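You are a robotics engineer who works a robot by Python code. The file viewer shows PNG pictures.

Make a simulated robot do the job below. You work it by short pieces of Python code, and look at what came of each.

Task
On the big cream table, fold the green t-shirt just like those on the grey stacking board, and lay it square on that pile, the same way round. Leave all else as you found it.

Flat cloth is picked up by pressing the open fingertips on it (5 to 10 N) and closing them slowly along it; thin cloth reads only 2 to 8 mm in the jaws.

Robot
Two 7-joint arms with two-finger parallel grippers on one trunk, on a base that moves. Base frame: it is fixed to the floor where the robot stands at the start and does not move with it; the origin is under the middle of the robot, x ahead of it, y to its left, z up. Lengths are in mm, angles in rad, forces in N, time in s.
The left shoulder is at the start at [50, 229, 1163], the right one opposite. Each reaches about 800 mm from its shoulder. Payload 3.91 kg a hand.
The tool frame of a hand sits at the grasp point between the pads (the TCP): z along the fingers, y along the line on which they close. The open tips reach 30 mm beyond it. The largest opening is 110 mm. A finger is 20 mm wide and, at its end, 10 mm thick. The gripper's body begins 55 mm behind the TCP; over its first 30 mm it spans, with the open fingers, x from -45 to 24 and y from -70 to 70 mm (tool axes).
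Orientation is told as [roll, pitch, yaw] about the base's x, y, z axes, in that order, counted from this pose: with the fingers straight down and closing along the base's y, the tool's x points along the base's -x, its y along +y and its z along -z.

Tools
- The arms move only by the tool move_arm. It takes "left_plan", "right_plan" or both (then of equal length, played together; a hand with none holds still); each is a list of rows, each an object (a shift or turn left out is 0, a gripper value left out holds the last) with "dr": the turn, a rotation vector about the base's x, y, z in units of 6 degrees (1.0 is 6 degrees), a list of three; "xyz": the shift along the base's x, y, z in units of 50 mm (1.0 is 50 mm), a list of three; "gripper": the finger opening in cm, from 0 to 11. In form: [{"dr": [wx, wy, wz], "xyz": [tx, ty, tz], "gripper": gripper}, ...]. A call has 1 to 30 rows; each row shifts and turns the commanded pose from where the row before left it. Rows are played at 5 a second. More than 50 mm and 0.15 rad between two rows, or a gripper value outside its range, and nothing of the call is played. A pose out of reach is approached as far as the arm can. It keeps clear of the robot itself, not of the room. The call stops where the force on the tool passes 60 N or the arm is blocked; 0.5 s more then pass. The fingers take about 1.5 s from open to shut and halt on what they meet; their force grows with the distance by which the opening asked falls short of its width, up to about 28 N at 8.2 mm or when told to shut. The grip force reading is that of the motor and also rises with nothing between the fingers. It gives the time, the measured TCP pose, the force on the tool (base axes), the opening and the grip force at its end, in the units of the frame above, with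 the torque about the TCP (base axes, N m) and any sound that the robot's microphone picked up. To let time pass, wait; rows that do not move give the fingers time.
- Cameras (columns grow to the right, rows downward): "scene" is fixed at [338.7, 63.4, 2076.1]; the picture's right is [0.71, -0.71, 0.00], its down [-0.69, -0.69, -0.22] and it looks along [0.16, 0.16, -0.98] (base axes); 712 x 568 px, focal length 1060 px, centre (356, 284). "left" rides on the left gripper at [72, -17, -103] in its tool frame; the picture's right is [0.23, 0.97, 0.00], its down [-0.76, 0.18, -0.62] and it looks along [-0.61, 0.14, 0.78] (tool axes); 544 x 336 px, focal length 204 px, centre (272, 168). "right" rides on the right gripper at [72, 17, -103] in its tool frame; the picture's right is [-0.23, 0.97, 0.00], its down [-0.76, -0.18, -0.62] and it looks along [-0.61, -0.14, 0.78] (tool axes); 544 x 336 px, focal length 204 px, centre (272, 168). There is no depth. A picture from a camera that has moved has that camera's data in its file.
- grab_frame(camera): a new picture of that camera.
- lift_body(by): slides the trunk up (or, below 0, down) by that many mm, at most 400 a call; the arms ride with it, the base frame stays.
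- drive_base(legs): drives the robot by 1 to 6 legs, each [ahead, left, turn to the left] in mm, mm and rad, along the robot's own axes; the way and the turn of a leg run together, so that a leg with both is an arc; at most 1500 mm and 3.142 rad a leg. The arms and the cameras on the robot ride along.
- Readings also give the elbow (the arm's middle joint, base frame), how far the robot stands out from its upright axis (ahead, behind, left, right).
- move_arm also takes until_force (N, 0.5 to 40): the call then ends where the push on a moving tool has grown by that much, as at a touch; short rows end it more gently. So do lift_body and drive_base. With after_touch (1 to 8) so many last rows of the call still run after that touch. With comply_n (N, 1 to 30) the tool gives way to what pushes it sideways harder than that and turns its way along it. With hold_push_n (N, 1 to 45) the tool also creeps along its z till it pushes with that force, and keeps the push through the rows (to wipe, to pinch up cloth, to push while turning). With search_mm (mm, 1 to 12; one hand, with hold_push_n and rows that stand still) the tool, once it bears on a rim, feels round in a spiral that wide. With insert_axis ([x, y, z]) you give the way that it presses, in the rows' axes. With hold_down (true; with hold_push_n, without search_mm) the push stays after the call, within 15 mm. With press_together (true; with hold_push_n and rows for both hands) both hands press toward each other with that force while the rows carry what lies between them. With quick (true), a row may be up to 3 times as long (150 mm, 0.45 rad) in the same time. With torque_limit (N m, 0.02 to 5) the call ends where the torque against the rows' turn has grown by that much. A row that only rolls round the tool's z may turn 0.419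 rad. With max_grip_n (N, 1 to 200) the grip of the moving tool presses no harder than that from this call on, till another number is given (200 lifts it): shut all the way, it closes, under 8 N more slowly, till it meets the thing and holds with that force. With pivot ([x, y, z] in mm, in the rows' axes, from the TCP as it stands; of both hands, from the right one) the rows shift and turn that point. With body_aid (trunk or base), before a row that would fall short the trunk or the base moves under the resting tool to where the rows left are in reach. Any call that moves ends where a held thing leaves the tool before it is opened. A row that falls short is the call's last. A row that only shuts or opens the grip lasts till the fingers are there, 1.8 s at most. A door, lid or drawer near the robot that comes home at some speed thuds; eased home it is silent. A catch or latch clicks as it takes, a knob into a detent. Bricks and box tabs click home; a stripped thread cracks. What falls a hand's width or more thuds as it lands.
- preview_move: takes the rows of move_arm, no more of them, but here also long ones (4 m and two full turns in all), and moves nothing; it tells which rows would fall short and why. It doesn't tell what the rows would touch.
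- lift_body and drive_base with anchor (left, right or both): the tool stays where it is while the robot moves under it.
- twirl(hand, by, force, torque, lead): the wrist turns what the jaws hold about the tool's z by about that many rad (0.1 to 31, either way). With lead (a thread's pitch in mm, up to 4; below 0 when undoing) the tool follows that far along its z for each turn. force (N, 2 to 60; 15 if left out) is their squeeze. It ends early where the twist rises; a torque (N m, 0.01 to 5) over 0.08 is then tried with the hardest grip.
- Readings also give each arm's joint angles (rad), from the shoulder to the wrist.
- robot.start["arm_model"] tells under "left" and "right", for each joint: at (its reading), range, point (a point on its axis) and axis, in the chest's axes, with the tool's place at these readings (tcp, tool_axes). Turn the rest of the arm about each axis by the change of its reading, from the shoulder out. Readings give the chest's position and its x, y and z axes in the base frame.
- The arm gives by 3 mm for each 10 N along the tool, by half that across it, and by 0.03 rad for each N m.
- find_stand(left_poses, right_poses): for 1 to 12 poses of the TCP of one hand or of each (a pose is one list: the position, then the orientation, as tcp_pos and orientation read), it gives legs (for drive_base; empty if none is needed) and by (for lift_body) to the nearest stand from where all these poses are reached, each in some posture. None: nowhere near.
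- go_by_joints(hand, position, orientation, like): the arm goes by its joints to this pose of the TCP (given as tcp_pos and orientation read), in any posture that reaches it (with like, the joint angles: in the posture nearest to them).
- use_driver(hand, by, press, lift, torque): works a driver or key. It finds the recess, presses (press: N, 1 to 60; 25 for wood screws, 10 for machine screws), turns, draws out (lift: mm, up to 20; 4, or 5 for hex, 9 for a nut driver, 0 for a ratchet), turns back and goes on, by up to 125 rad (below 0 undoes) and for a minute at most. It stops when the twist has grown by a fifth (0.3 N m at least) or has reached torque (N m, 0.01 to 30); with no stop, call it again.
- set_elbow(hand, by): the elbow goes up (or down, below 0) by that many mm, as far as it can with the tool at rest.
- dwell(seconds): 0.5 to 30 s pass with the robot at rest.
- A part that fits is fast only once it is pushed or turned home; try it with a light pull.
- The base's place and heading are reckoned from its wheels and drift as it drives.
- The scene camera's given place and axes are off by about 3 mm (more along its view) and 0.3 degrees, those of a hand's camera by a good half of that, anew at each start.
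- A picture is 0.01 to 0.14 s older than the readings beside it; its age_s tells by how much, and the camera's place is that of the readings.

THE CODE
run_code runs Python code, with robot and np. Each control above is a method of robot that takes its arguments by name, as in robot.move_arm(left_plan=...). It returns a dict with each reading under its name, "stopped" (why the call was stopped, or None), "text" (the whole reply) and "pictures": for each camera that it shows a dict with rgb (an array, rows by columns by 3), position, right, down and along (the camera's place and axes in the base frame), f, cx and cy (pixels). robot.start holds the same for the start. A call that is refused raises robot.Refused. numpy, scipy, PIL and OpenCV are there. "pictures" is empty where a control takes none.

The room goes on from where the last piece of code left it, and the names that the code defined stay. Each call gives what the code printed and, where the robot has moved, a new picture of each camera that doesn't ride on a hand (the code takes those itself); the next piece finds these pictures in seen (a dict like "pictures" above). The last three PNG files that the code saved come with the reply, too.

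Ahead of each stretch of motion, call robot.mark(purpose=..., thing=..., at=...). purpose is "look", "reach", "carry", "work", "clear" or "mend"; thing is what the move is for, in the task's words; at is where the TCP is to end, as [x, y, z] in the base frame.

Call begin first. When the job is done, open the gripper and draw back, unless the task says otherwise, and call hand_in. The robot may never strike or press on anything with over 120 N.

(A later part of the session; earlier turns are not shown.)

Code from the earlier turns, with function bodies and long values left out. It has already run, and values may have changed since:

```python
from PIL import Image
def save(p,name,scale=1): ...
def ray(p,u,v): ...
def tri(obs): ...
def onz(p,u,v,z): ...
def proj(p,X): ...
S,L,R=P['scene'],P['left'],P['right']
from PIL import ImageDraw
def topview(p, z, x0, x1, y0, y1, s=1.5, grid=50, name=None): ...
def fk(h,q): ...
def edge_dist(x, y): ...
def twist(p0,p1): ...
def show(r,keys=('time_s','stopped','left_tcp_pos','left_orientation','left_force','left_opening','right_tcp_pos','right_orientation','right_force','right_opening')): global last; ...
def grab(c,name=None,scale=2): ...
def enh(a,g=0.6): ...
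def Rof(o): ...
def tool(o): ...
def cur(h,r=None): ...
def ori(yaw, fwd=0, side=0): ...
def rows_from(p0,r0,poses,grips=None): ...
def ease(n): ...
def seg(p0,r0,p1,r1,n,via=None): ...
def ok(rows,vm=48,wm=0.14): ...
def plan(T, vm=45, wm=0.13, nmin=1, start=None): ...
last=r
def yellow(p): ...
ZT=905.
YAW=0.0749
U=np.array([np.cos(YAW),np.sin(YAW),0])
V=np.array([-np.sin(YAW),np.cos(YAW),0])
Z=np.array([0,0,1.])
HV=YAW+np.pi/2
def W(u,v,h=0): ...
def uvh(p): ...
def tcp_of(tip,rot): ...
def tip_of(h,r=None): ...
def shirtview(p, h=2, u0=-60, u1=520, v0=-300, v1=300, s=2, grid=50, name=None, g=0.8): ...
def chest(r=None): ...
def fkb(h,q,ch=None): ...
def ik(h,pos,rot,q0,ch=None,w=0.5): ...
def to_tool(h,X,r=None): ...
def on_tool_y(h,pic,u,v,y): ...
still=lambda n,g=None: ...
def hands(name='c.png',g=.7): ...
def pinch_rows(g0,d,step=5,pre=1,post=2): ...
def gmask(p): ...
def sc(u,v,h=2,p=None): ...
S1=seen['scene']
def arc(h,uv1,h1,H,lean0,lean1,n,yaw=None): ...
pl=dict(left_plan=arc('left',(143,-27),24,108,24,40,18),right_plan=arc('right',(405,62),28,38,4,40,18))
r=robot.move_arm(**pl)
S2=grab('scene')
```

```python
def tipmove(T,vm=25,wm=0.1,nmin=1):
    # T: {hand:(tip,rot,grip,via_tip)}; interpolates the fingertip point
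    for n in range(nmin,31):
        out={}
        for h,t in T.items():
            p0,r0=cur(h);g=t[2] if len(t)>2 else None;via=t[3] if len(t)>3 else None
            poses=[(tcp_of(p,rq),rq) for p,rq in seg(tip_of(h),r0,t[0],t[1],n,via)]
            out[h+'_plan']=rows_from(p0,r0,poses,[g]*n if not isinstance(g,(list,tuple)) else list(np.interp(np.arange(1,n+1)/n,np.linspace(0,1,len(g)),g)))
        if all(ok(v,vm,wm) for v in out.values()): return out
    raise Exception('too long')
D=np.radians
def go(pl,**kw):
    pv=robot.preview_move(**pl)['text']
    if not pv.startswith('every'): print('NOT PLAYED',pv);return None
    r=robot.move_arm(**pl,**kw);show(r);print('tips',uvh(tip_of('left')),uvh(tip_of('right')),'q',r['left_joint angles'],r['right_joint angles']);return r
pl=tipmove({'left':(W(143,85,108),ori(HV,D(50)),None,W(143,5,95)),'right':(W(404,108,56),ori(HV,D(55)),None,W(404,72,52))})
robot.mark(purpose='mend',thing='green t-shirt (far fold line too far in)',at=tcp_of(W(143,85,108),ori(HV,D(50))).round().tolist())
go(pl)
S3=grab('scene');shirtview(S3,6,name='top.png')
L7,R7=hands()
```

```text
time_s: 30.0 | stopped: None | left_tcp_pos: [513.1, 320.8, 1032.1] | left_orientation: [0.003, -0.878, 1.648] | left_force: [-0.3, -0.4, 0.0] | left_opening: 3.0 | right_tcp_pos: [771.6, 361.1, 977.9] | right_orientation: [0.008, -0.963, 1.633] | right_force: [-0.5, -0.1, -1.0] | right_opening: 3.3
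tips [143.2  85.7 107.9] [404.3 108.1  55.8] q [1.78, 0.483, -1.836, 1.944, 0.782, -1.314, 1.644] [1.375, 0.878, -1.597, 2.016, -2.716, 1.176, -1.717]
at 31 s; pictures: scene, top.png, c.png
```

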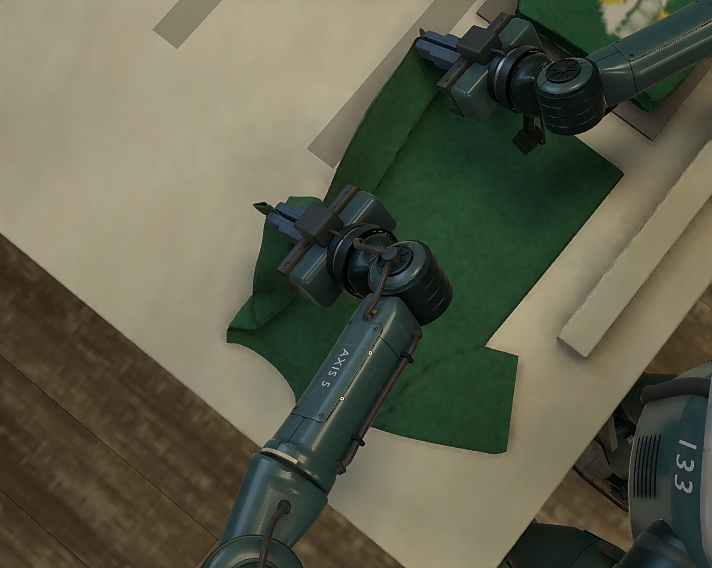

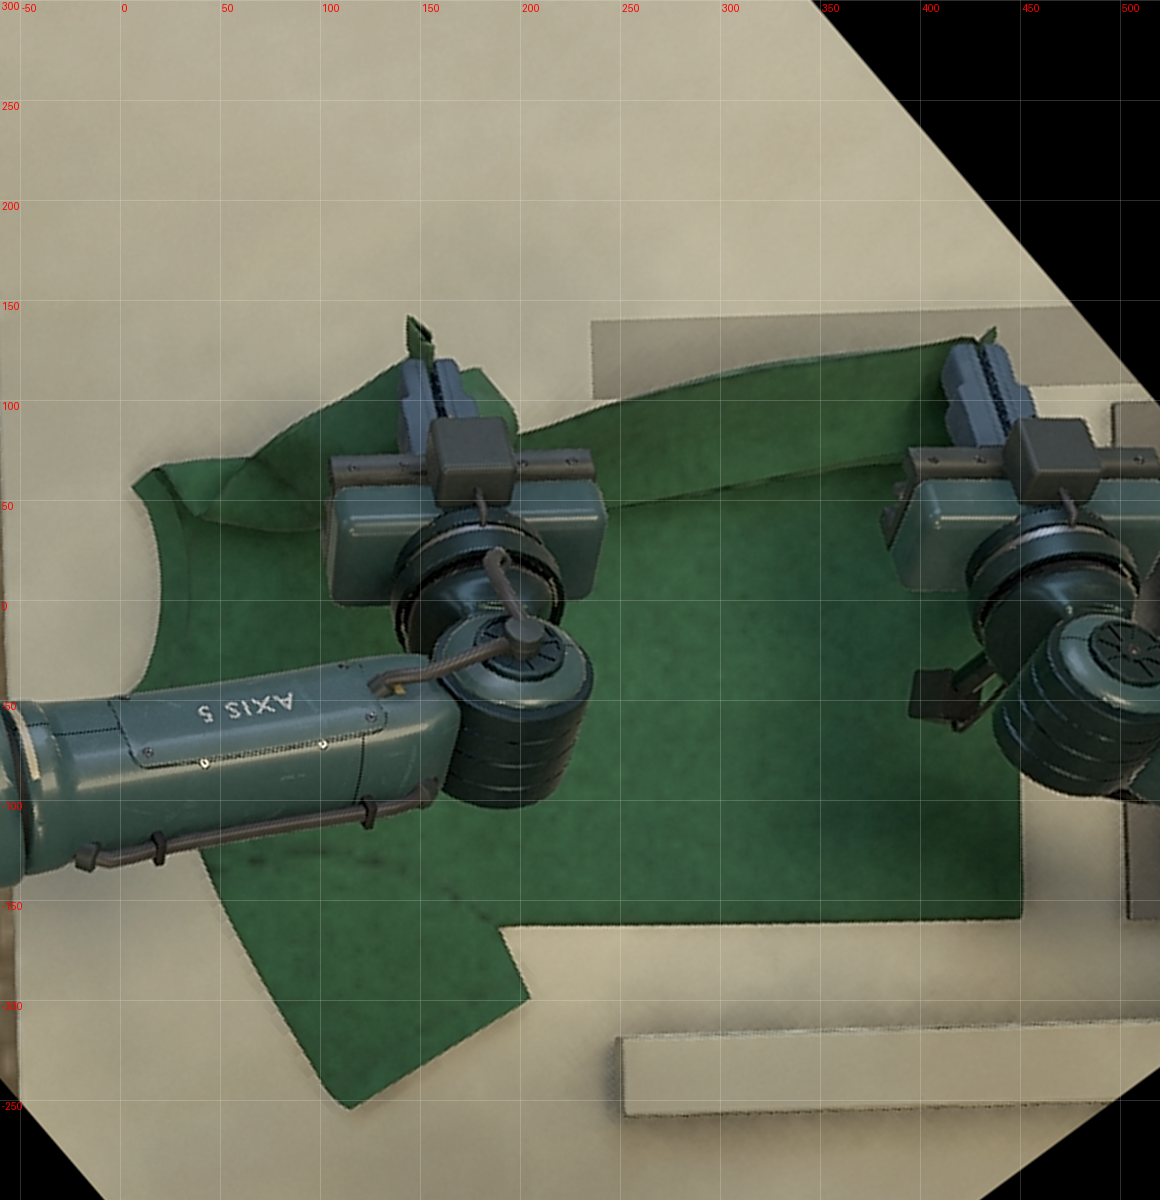

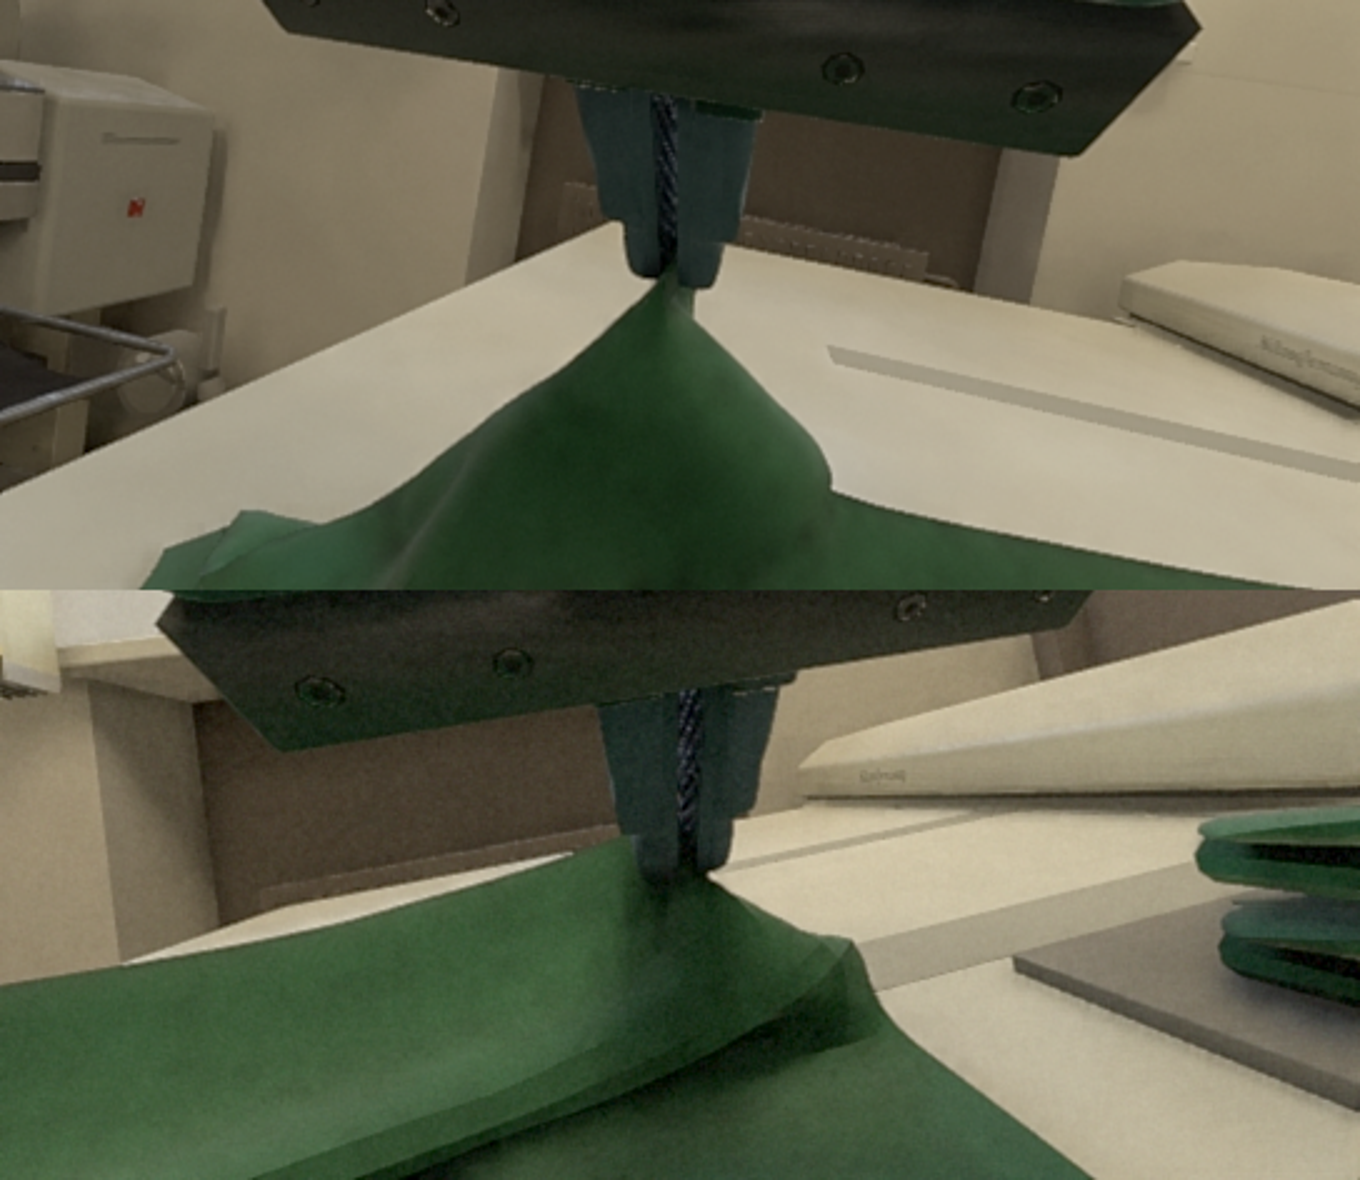

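```python
pl=tipmove({'left':(W(141,128,134),ori(HV,D(50))),'right':(W(406,132,72),ori(HV,D(55)))},vm=14)
robot.mark(purpose='mend',thing='green t-shirt (far fold line too far in)',at=tcp_of(W(141,128,134),ori(HV,D(50))).round().tolist())
go(pl)
S4=grab('scene');shirtview(S4,4,name='top.png')
L8,R8=hands()
```

```text
time_s: 32.9 | stopped: None | left_tcp_pos: [507.8, 362.4, 1058.8] | left_orientation: [-0.002, -0.869, 1.644] | left_force: [-0.1, -0.6, 0.1] | left_opening: 3.0 | right_tcp_pos: [771.7, 384.9, 994.5] | right_orientation: [0.009, -0.961, 1.642] | right_force: [-0.5, 0.0, -1.1] | right_opening: 3.3
tips [141.3 127.4 134.4] [405.9 131.8  72.3] q [1.798, 0.466, -1.789, 1.78, 0.867, -1.237, 1.491] [1.414, 0.853, -1.576, 1.934, -2.642, 1.133, -1.787]
at 33 s; pictures: scene, top.png, c.png
```

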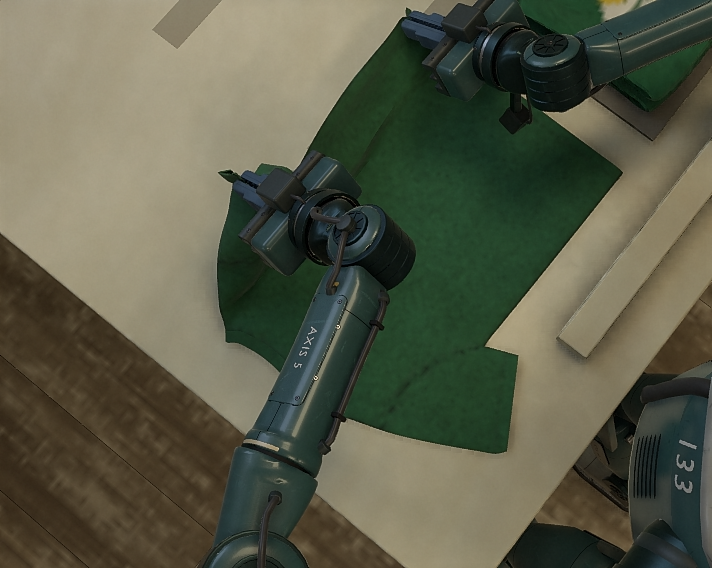

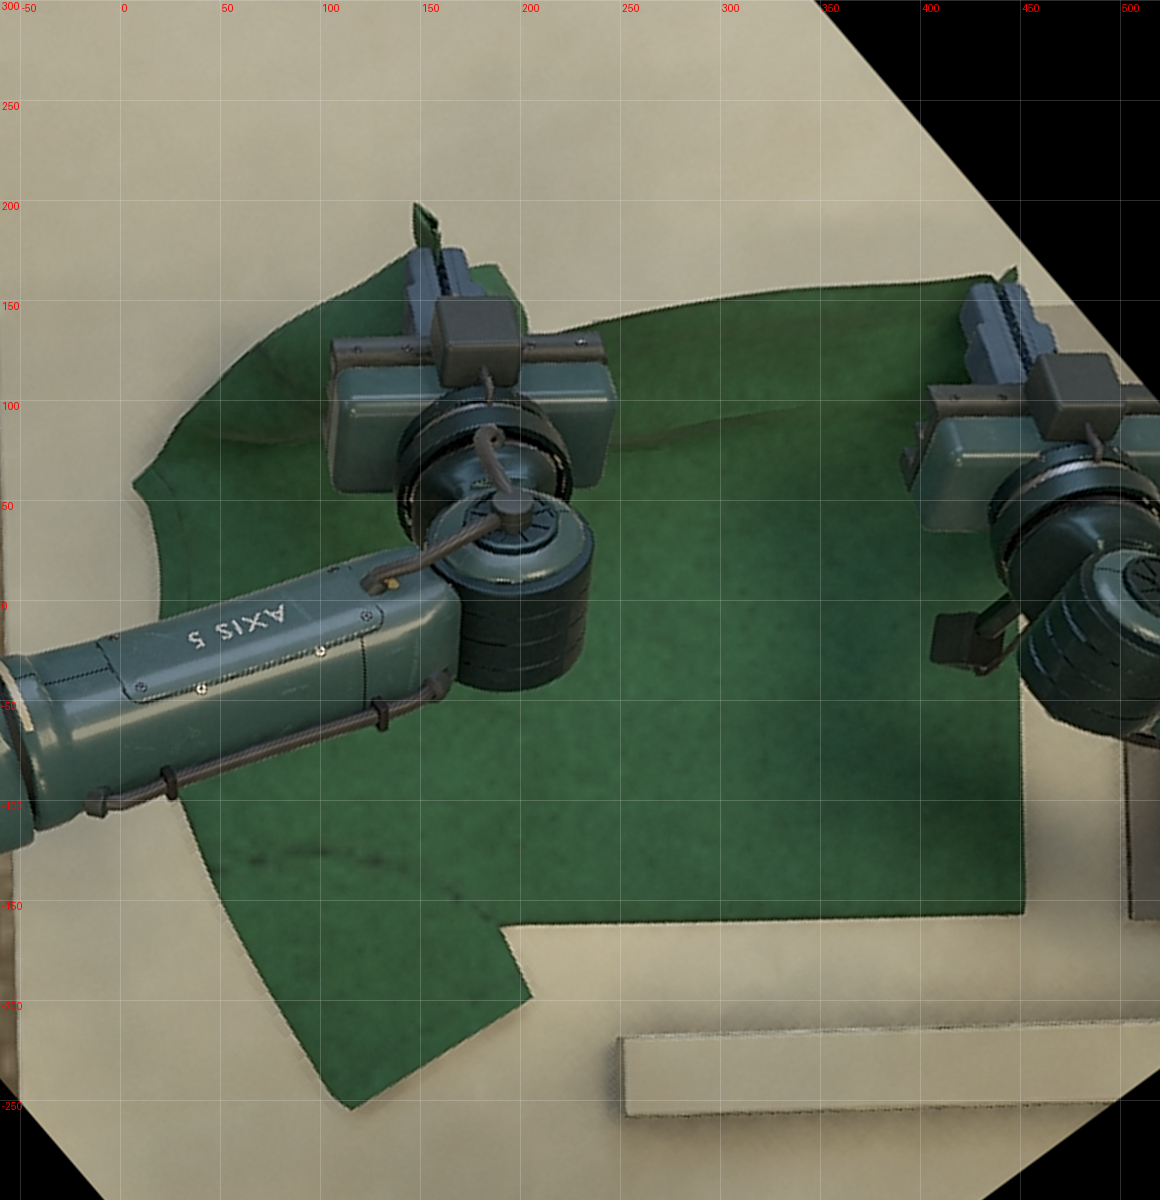

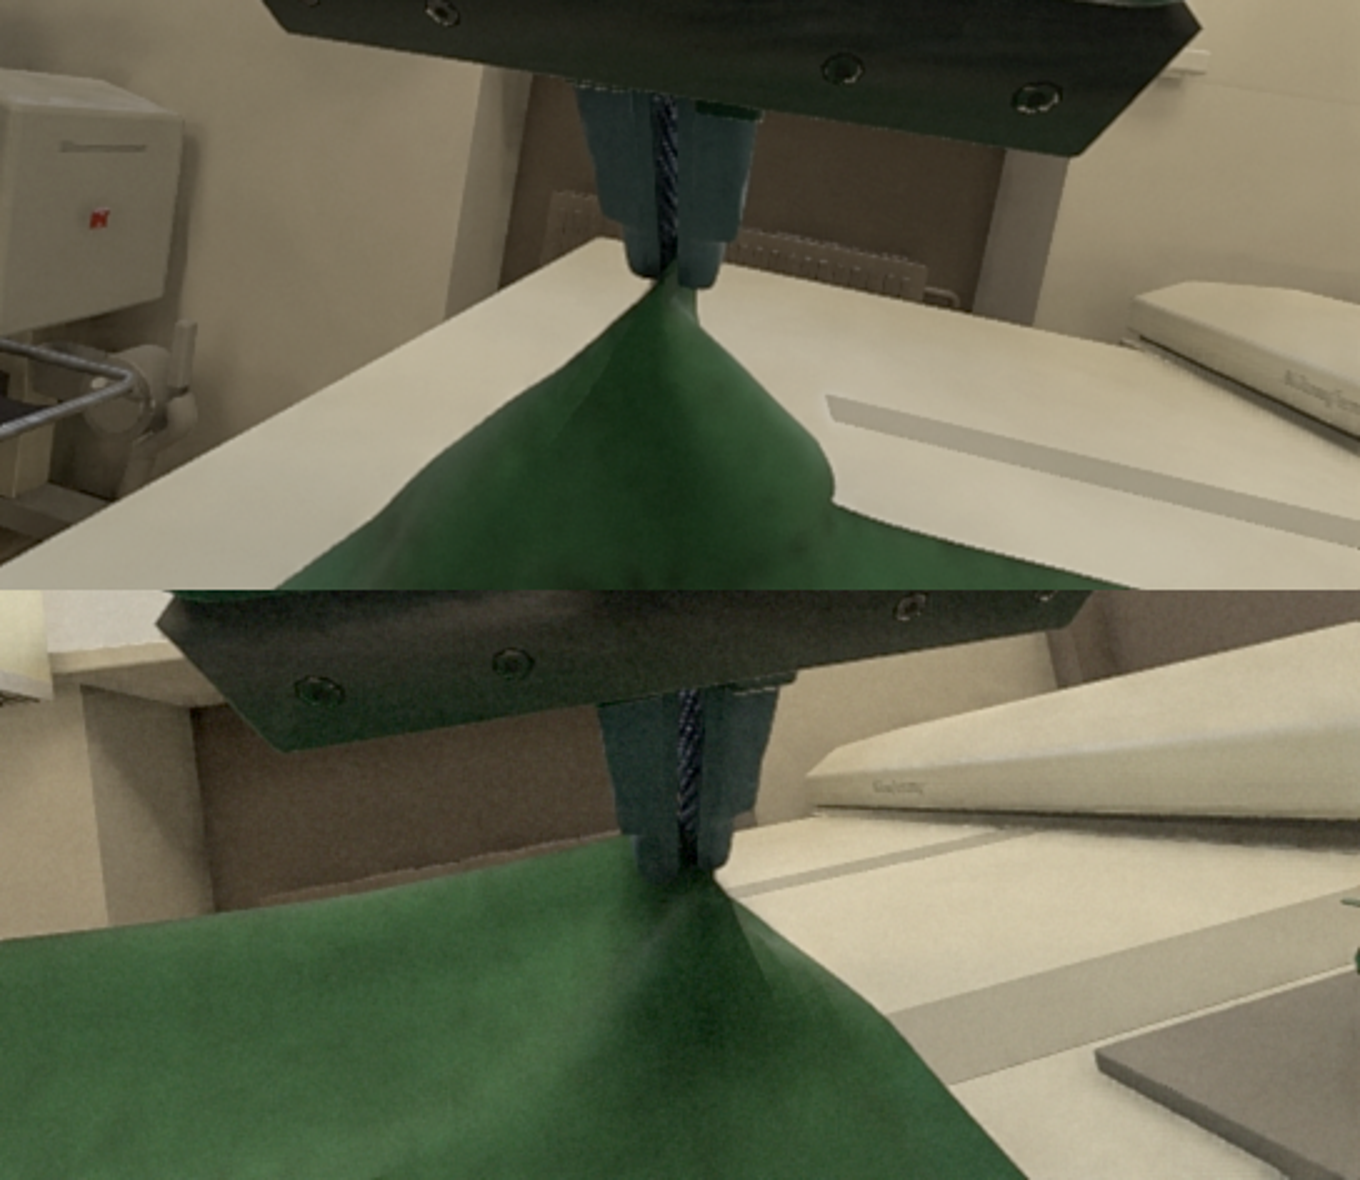

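```python
pl=tipmove({'left':(W(143,27,36),ori(HV,D(54)),None,W(142,38,108)),'right':(W(405,80,39),ori(HV,D(56)),None,W(405,88,72))},vm=18)
robot.mark(purpose='work',thing='green t-shirt (fold the far side in)',at=tcp_of(W(143,27,36),ori(HV,D(54))).round().tolist())
go(pl)
S5=grab('scene');shirtview(S5,6,name='top.png')
L9,R9=hands()
```

```text
time_s: 35.7 | stopped: None | left_tcp_pos: [517.2, 261.2, 958.2] | left_orientation: [0.007, -0.946, 1.642] | left_force: [-0.3, -0.5, 0.5] | left_opening: 3.0 | right_tcp_pos: [774.4, 333.3, 960.6] | right_orientation: [-0.012, -0.972, 1.658] | right_force: [-0.3, 0.1, -1.1] | right_opening: 3.3
tips [142.9  27.2  35.7] [404.9  80.3  38.7] q [1.634, 0.466, -1.974, 2.133, 0.466, -1.454, 1.908] [1.321, 0.915, -1.621, 2.107, -2.81, 1.213, -1.663]
at 36 s; pictures: scene, top.png, c.png
```

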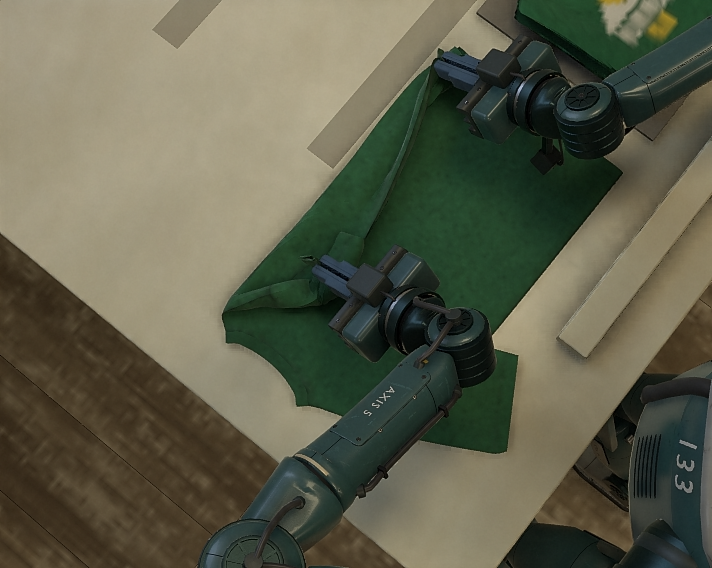

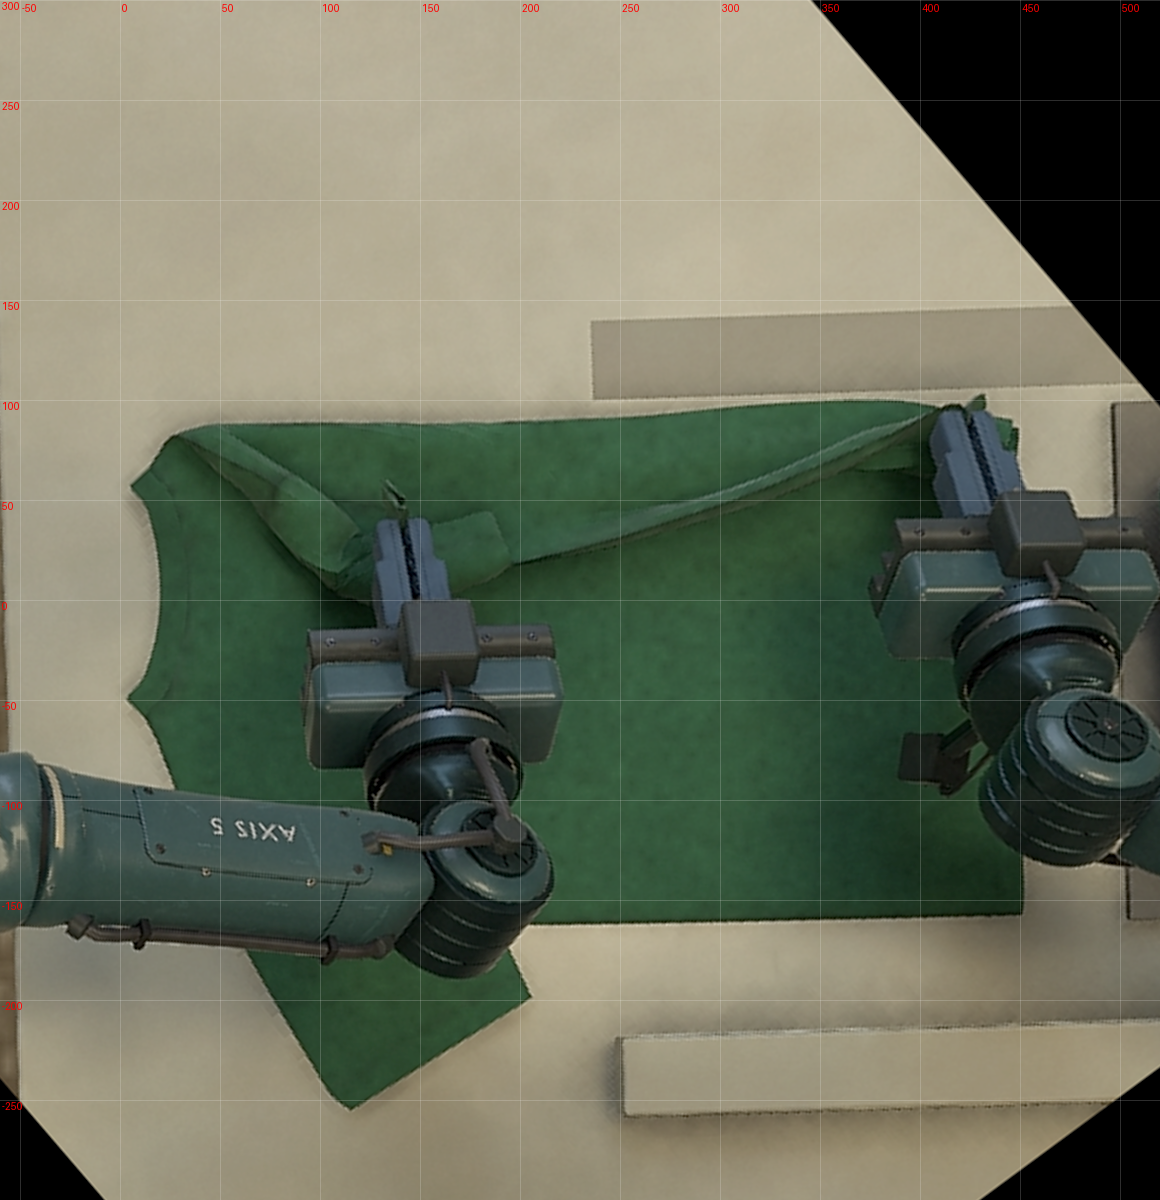

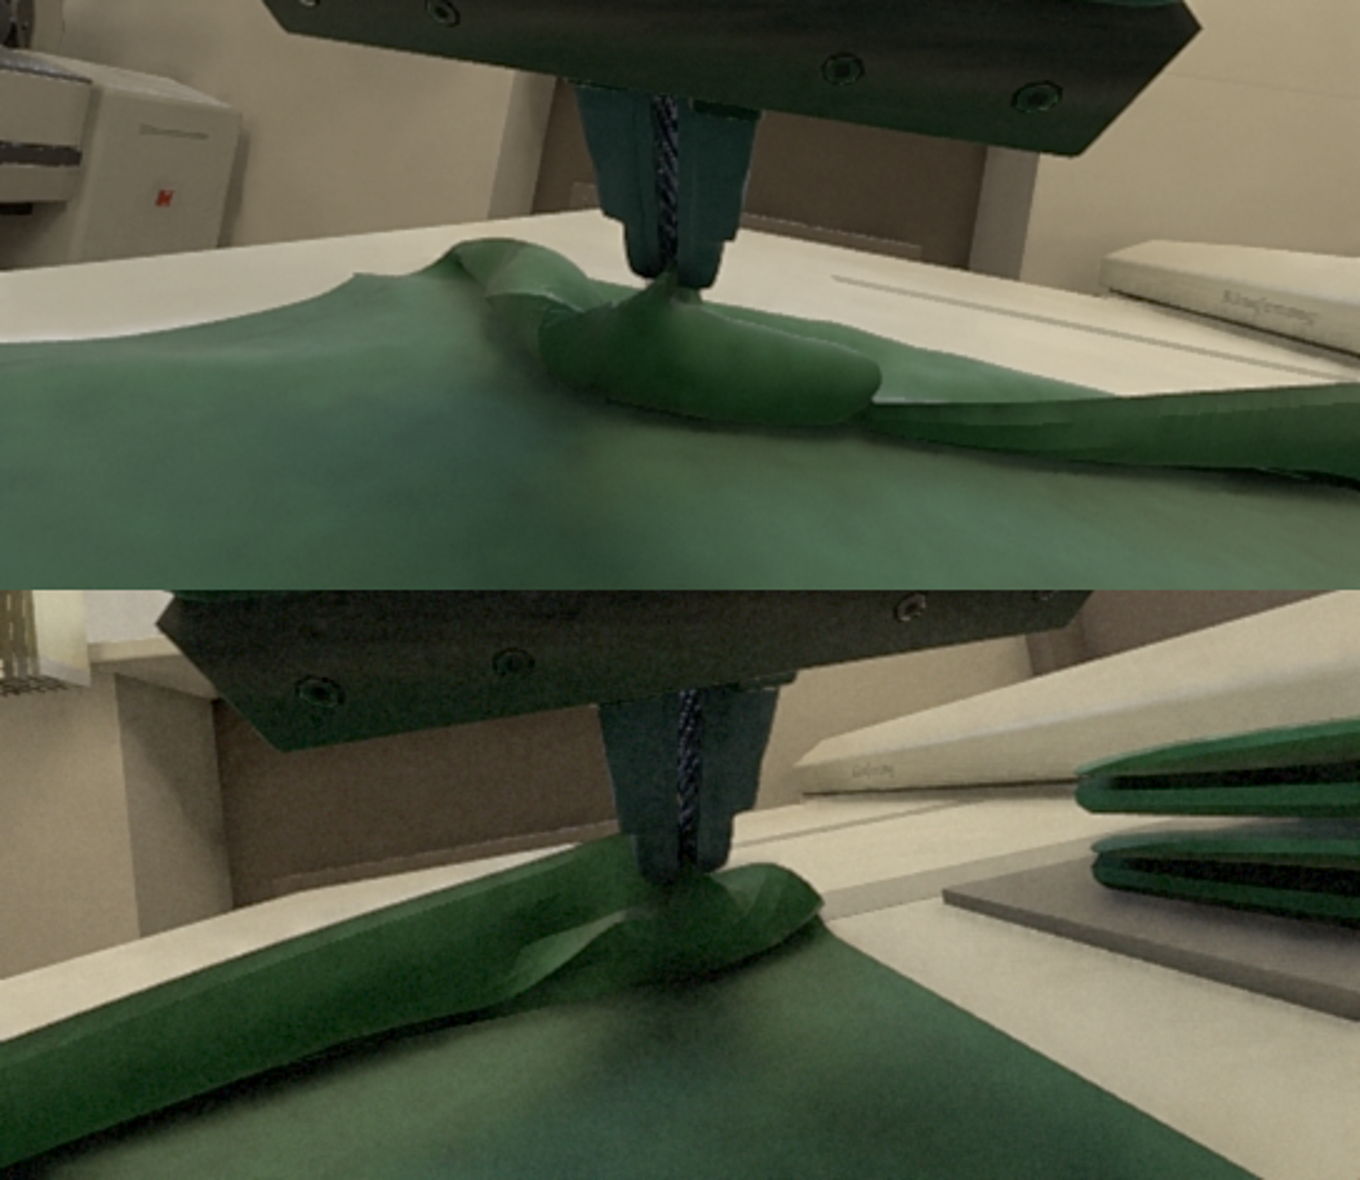

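```python
def R_(d,g=None,dr=None):
    row={'xyz':(np.array(d,float)/50).tolist()}
    if g is not None: row['gripper']=g/10
    if dr is not None: row['dr']=(np.array(dr)/np.radians(6)).tolist()
    return row
back=U*D(-3.5)  # leans the fingers back towards upright
rows=[R_(-3*V,12),R_(-6*V,22),R_(-10*V,30),R_(-14*V+3*Z,35,back),R_(-16*V+8*Z,35,back),R_(-16*V+14*Z,35,back),R_(-14*V+18*Z,35,back),R_(-10*V+14*Z,35,back)]
robot.mark(purpose='clear',thing='green t-shirt',at=(np.array(last['left_tcp_pos'])-89*V+57*Z).round().tolist())
go(dict(left_plan=rows,right_plan=rows))
S6=grab('scene');shirtview(S6,6,name='top.png')
L10,R10=hands()
```

```text
time_s: 38.4 | stopped: None | left_tcp_pos: [523.0, 172.4, 1015.3] | left_orientation: [0.0, -0.639, 1.646] | left_force: [-0.3, -0.2, 0.0] | left_opening: 35.1 | right_tcp_pos: [780.6, 243.6, 1018.2] | right_orientation: [-0.007, -0.668, 1.655] | right_force: [-0.1, 0.1, -0.9] | right_opening: 35.1
tips [142.2 -68.2  86.2] [404.4 -15.8  89.6] q [1.758, 0.518, -1.721, 2.342, 1.028, -1.58, 1.841] [1.529, 0.997, -1.508, 2.351, -2.225, 1.473, -1.761]
at 38 s; pictures: scene, top.png, c.png
```

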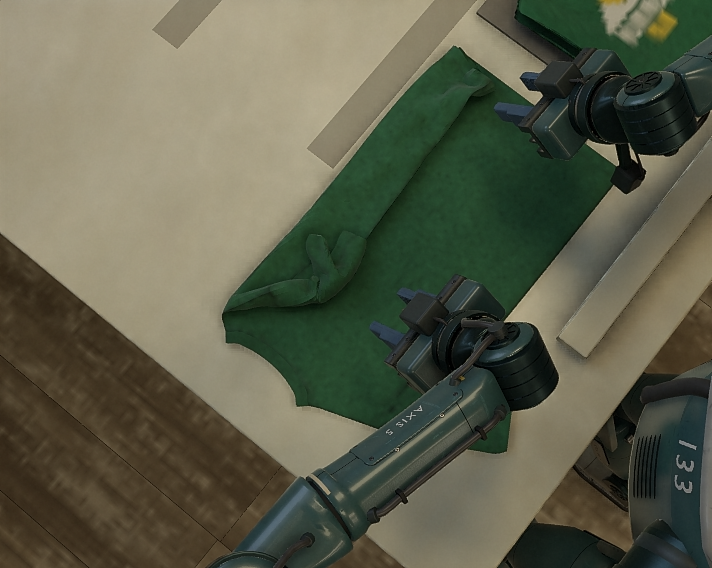

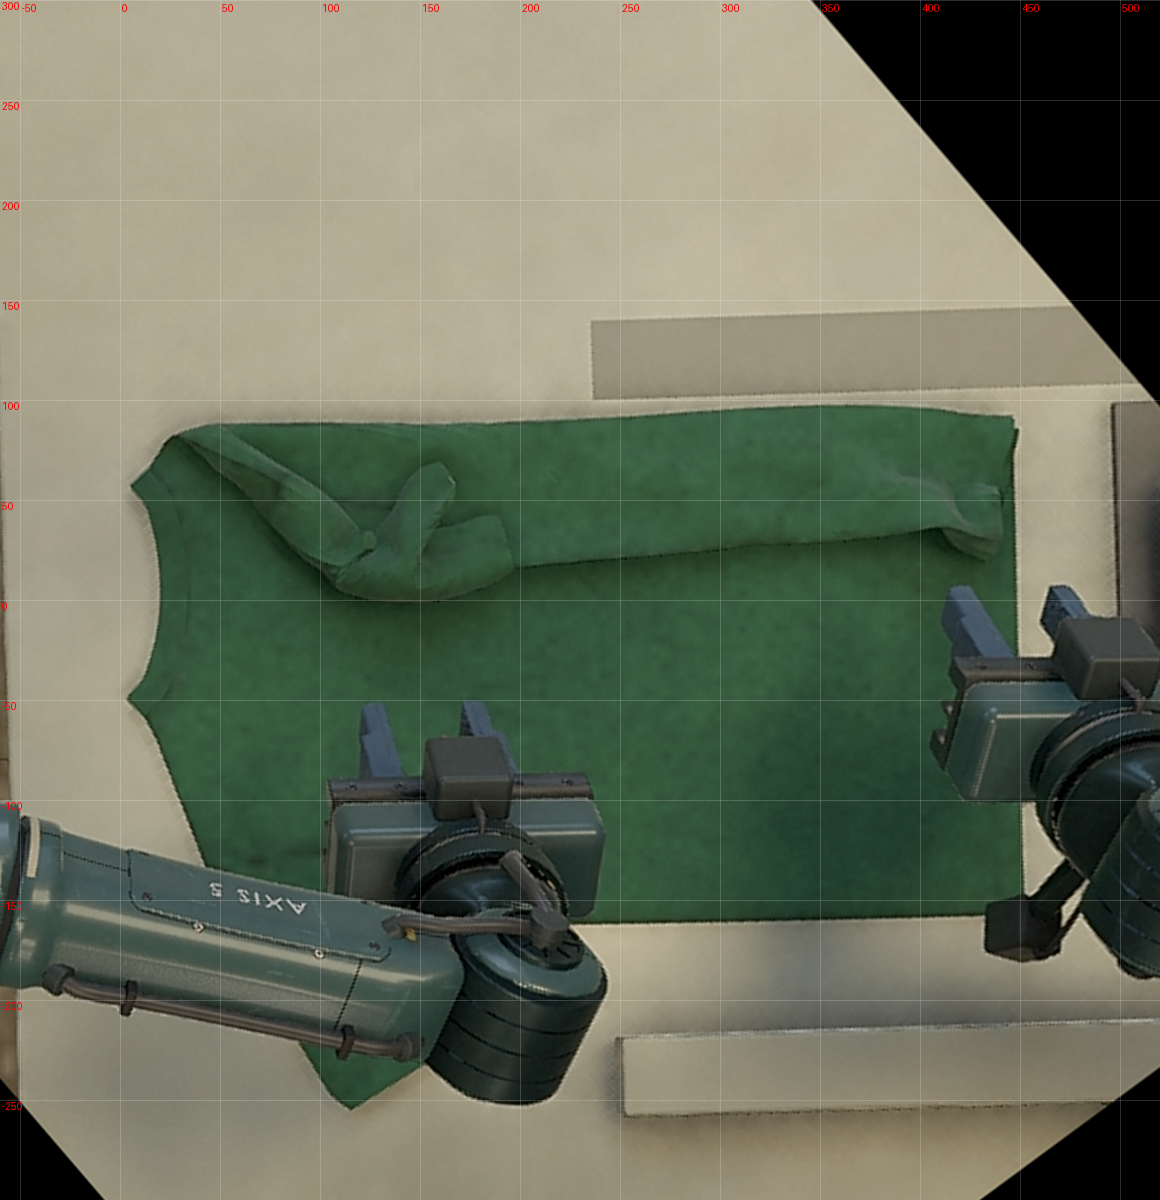

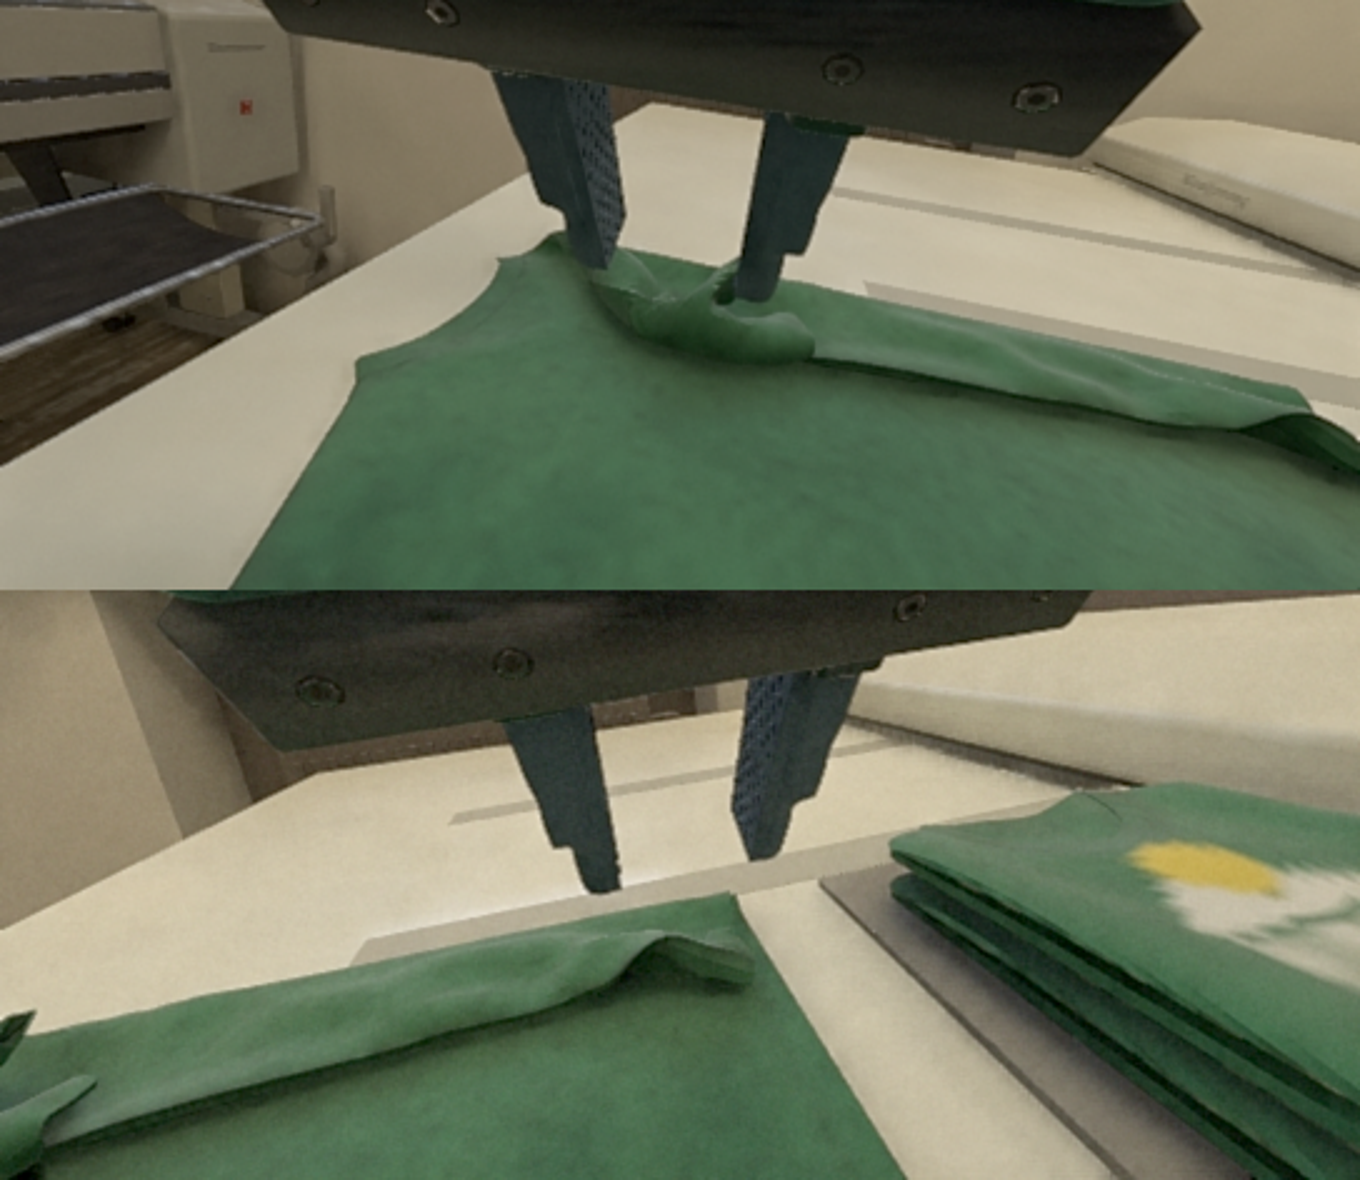

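```python
def crop(p,x0,x1,y0,y1,s,name,g=0.6,flip=False,step=10):
    a=p['rgb'][y0:y1,x0:x1].astype(float)
    a=enh(np.clip(a*1.25,0,255),g)
    I=Image.fromarray(a).resize(((x1-x0)*s,(y1-y0)*s),Image.BICUBIC)
    if flip:I=I.rotate(180)
    d=ImageDraw.Draw(I)
    for x in range(int(np.ceil(x0/step))*step,x1,step):
        X=(x-x0+.5)*s;X=I.width-X if flip else X;d.line([(X,0),(X,8)],fill='red');d.text((X-8,10),str(x),fill='red')
    for y in range(int(np.ceil(y0/step))*step,y1,step):
        Y=(y-y0+.5)*s;Y=I.height-Y if flip else Y;d.line([(0,Y),(8,Y)],fill='red');d.text((10,Y-5),str(y),fill='red')
    I.save(name)
crop(S6,210,390,190,350,7,'a.png',0.8)
crop(L10,200,350,70,160,8,'b.png',0.8,True)
crop(R10,464,544,0,90,10,'c.png',0.8,True)
```

```text
at 38 s; pictures: a.png, b.png, c.png
```

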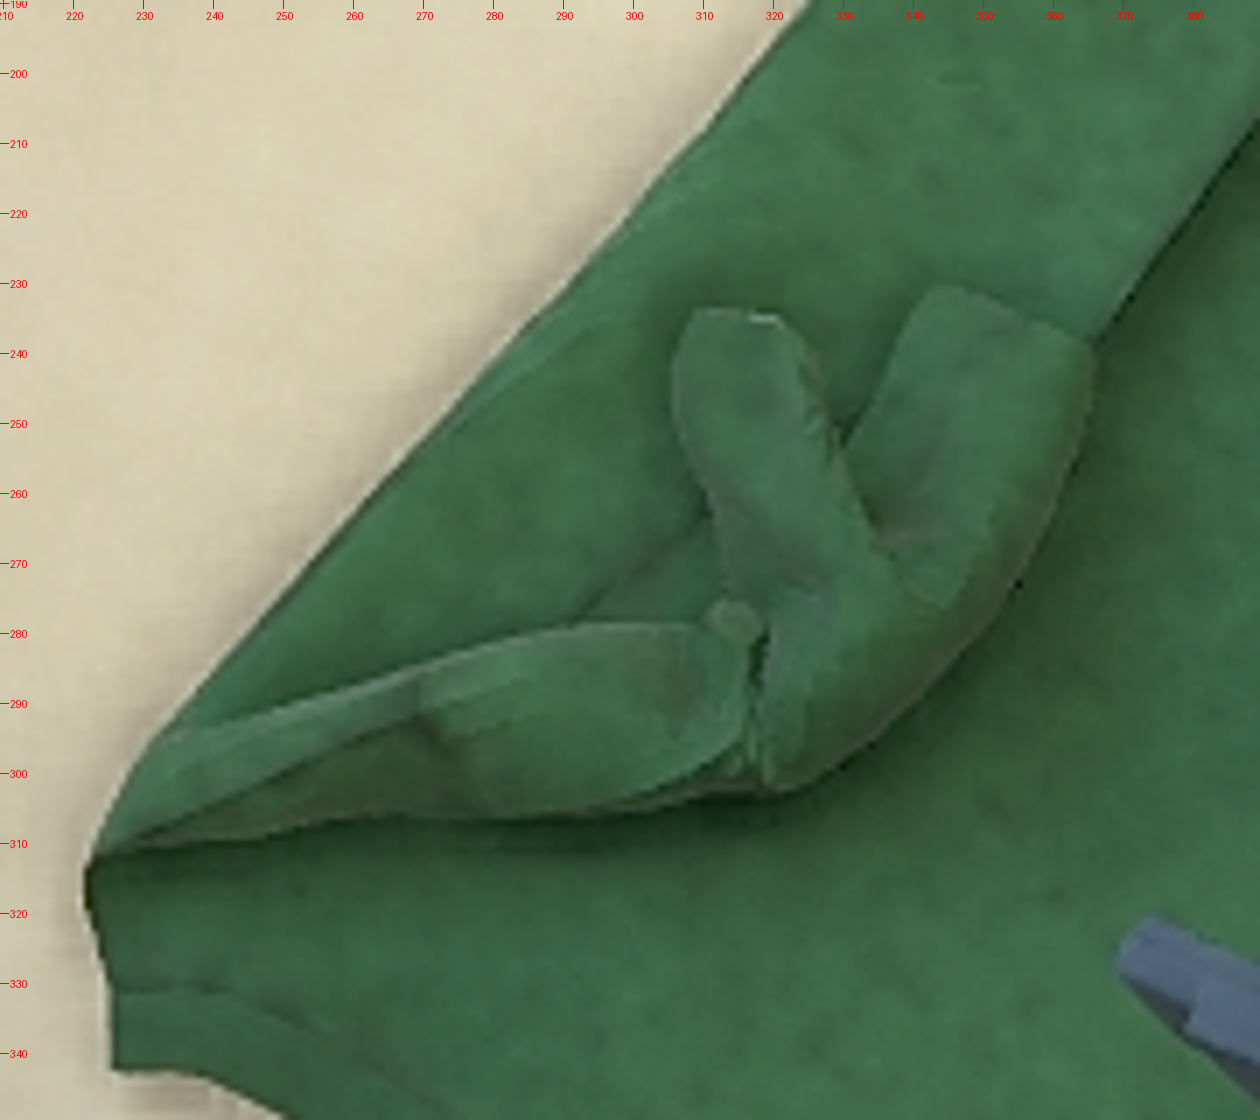

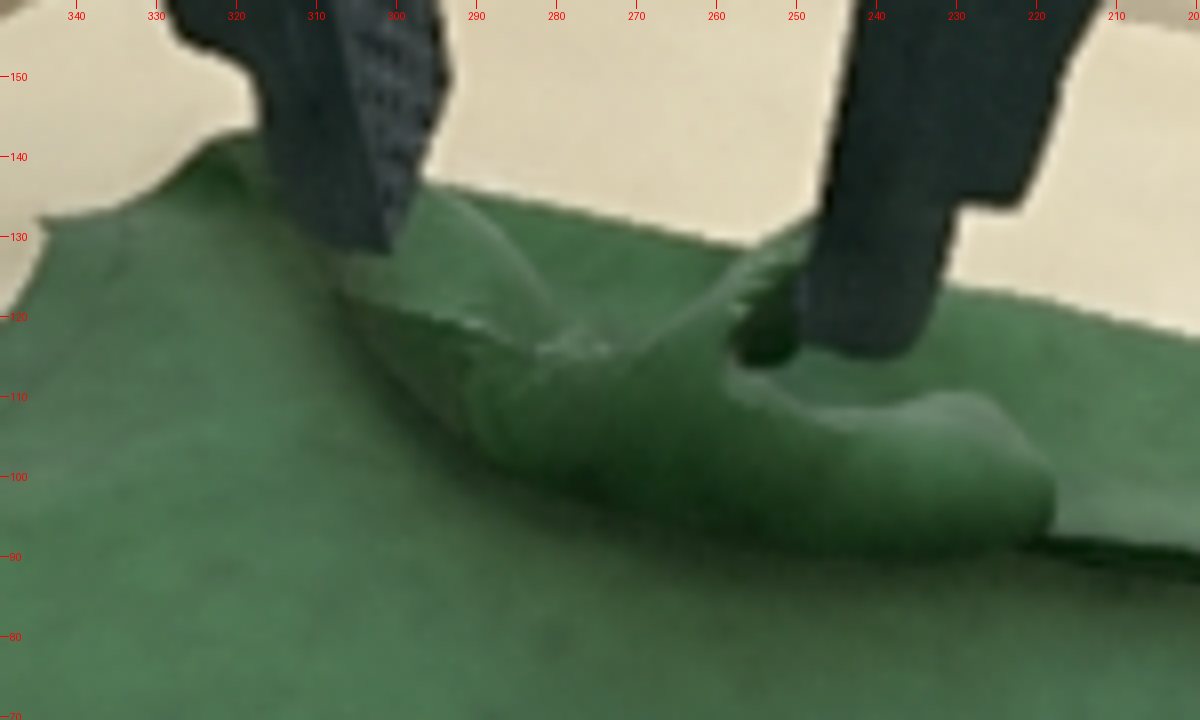

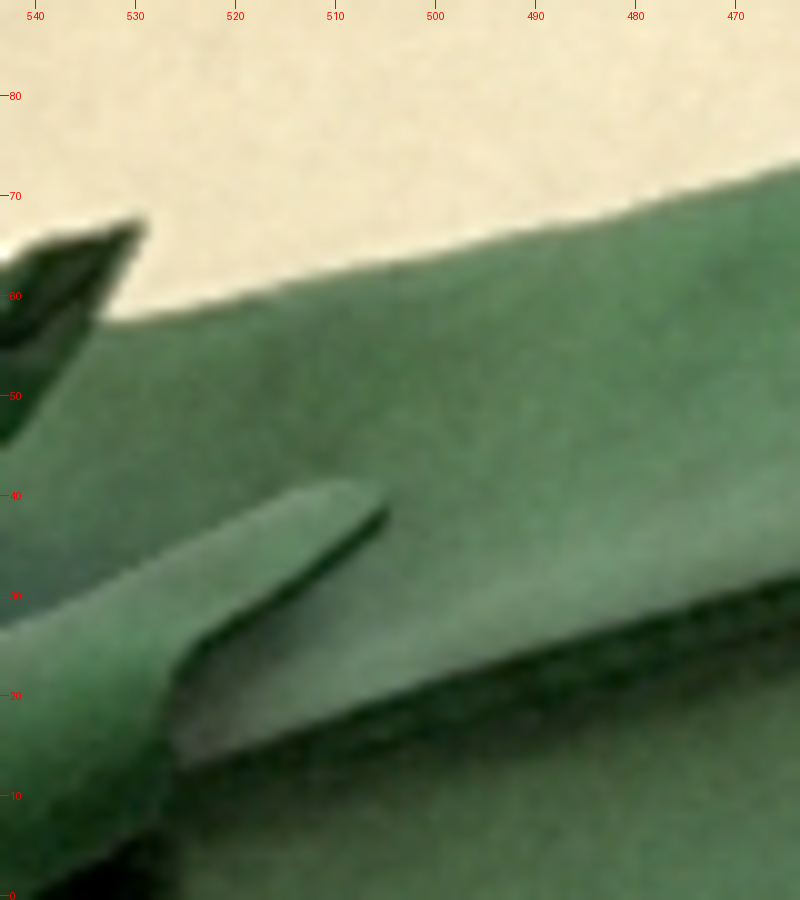

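```python
for n,obs in dict(tip=[(S6,311,234),(R10,529,67.5)],tip2=[(S6,319,235),(R10,529,67.5)],corner=[(S6,344,231),(R10,505,39)],cornerL=[(S6,344,231),(L10,228,110)],pit=[(S6,365,240),(R10,526,13)],pitL=[(S6,365,240),(L10,218,93)],notch=[(S6,314,277),(L10,277,117)],sh=[(S6,223,312),(L10,321,142)],col=[(S6,225.5,342),(L10,344.5,132)]).items():
    X,e=tri(obs);print(n,uvh(X),e)
```

```text
tip [154.4  59.6  40.9] [0.4, 0.4]
tip2 [159.8  52.9  43.4] [1.0, 1.0]
corner [185.1  38.2  18.9] [0.7, 0.7]
cornerL [188.6  39.7  14.2] [2.0, 2.0]
pit [192.1  12.6  18.2] [1.8, 1.8]
pitL [199.2  15.6   8.1] [3.9, 3.9]
notch [125.3  30.6  14.1] [1.3, 1.3]
sh [34.6 85.4  8. ] [6.8, 6.8]
col [ 9.3 62.3 -5.2] [4.2, 4.2]
at 38 s; pictures: none, as the robot has not moved
```

```python
pl=tipmove({'left':(W(156,53,58),ori(YAW),5.2,W(150,20,100))},vm=30,wm=0.135)
robot.mark(purpose='mend',thing='green t-shirt (sleeve turned back on itself)',at=tcp_of(W(156,53,22),ori(YAW)).round().tolist())
print(len(pl['left_plan']));go(pl)
S7=grab('scene');shirtview(S7,6,name='top.png')
L11,R11=hands()
```

```text
16
time_s: 42.1 | stopped: None | left_tcp_pos: [527.2, 311.8, 992.6] | left_orientation: [0.002, 0.004, 0.077] | left_force: [0.1, -0.2, -0.2] | left_opening: 52.2 | right_tcp_pos: [780.5, 243.7, 1018.0] | right_orientation: [-0.007, -0.67, 1.653] | right_force: [-0.2, 0.0, -0.8] | right_opening: 35.1
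tips [156.7  52.7  57.6] [404.3 -15.6  89.5] q [1.705, 0.286, -1.714, 1.312, 1.717, -1.504, -0.569] [1.529, 0.995, -1.508, 2.351, -2.225, 1.473, -1.761]
at 42 s; pictures: scene, top.png, c.png
```

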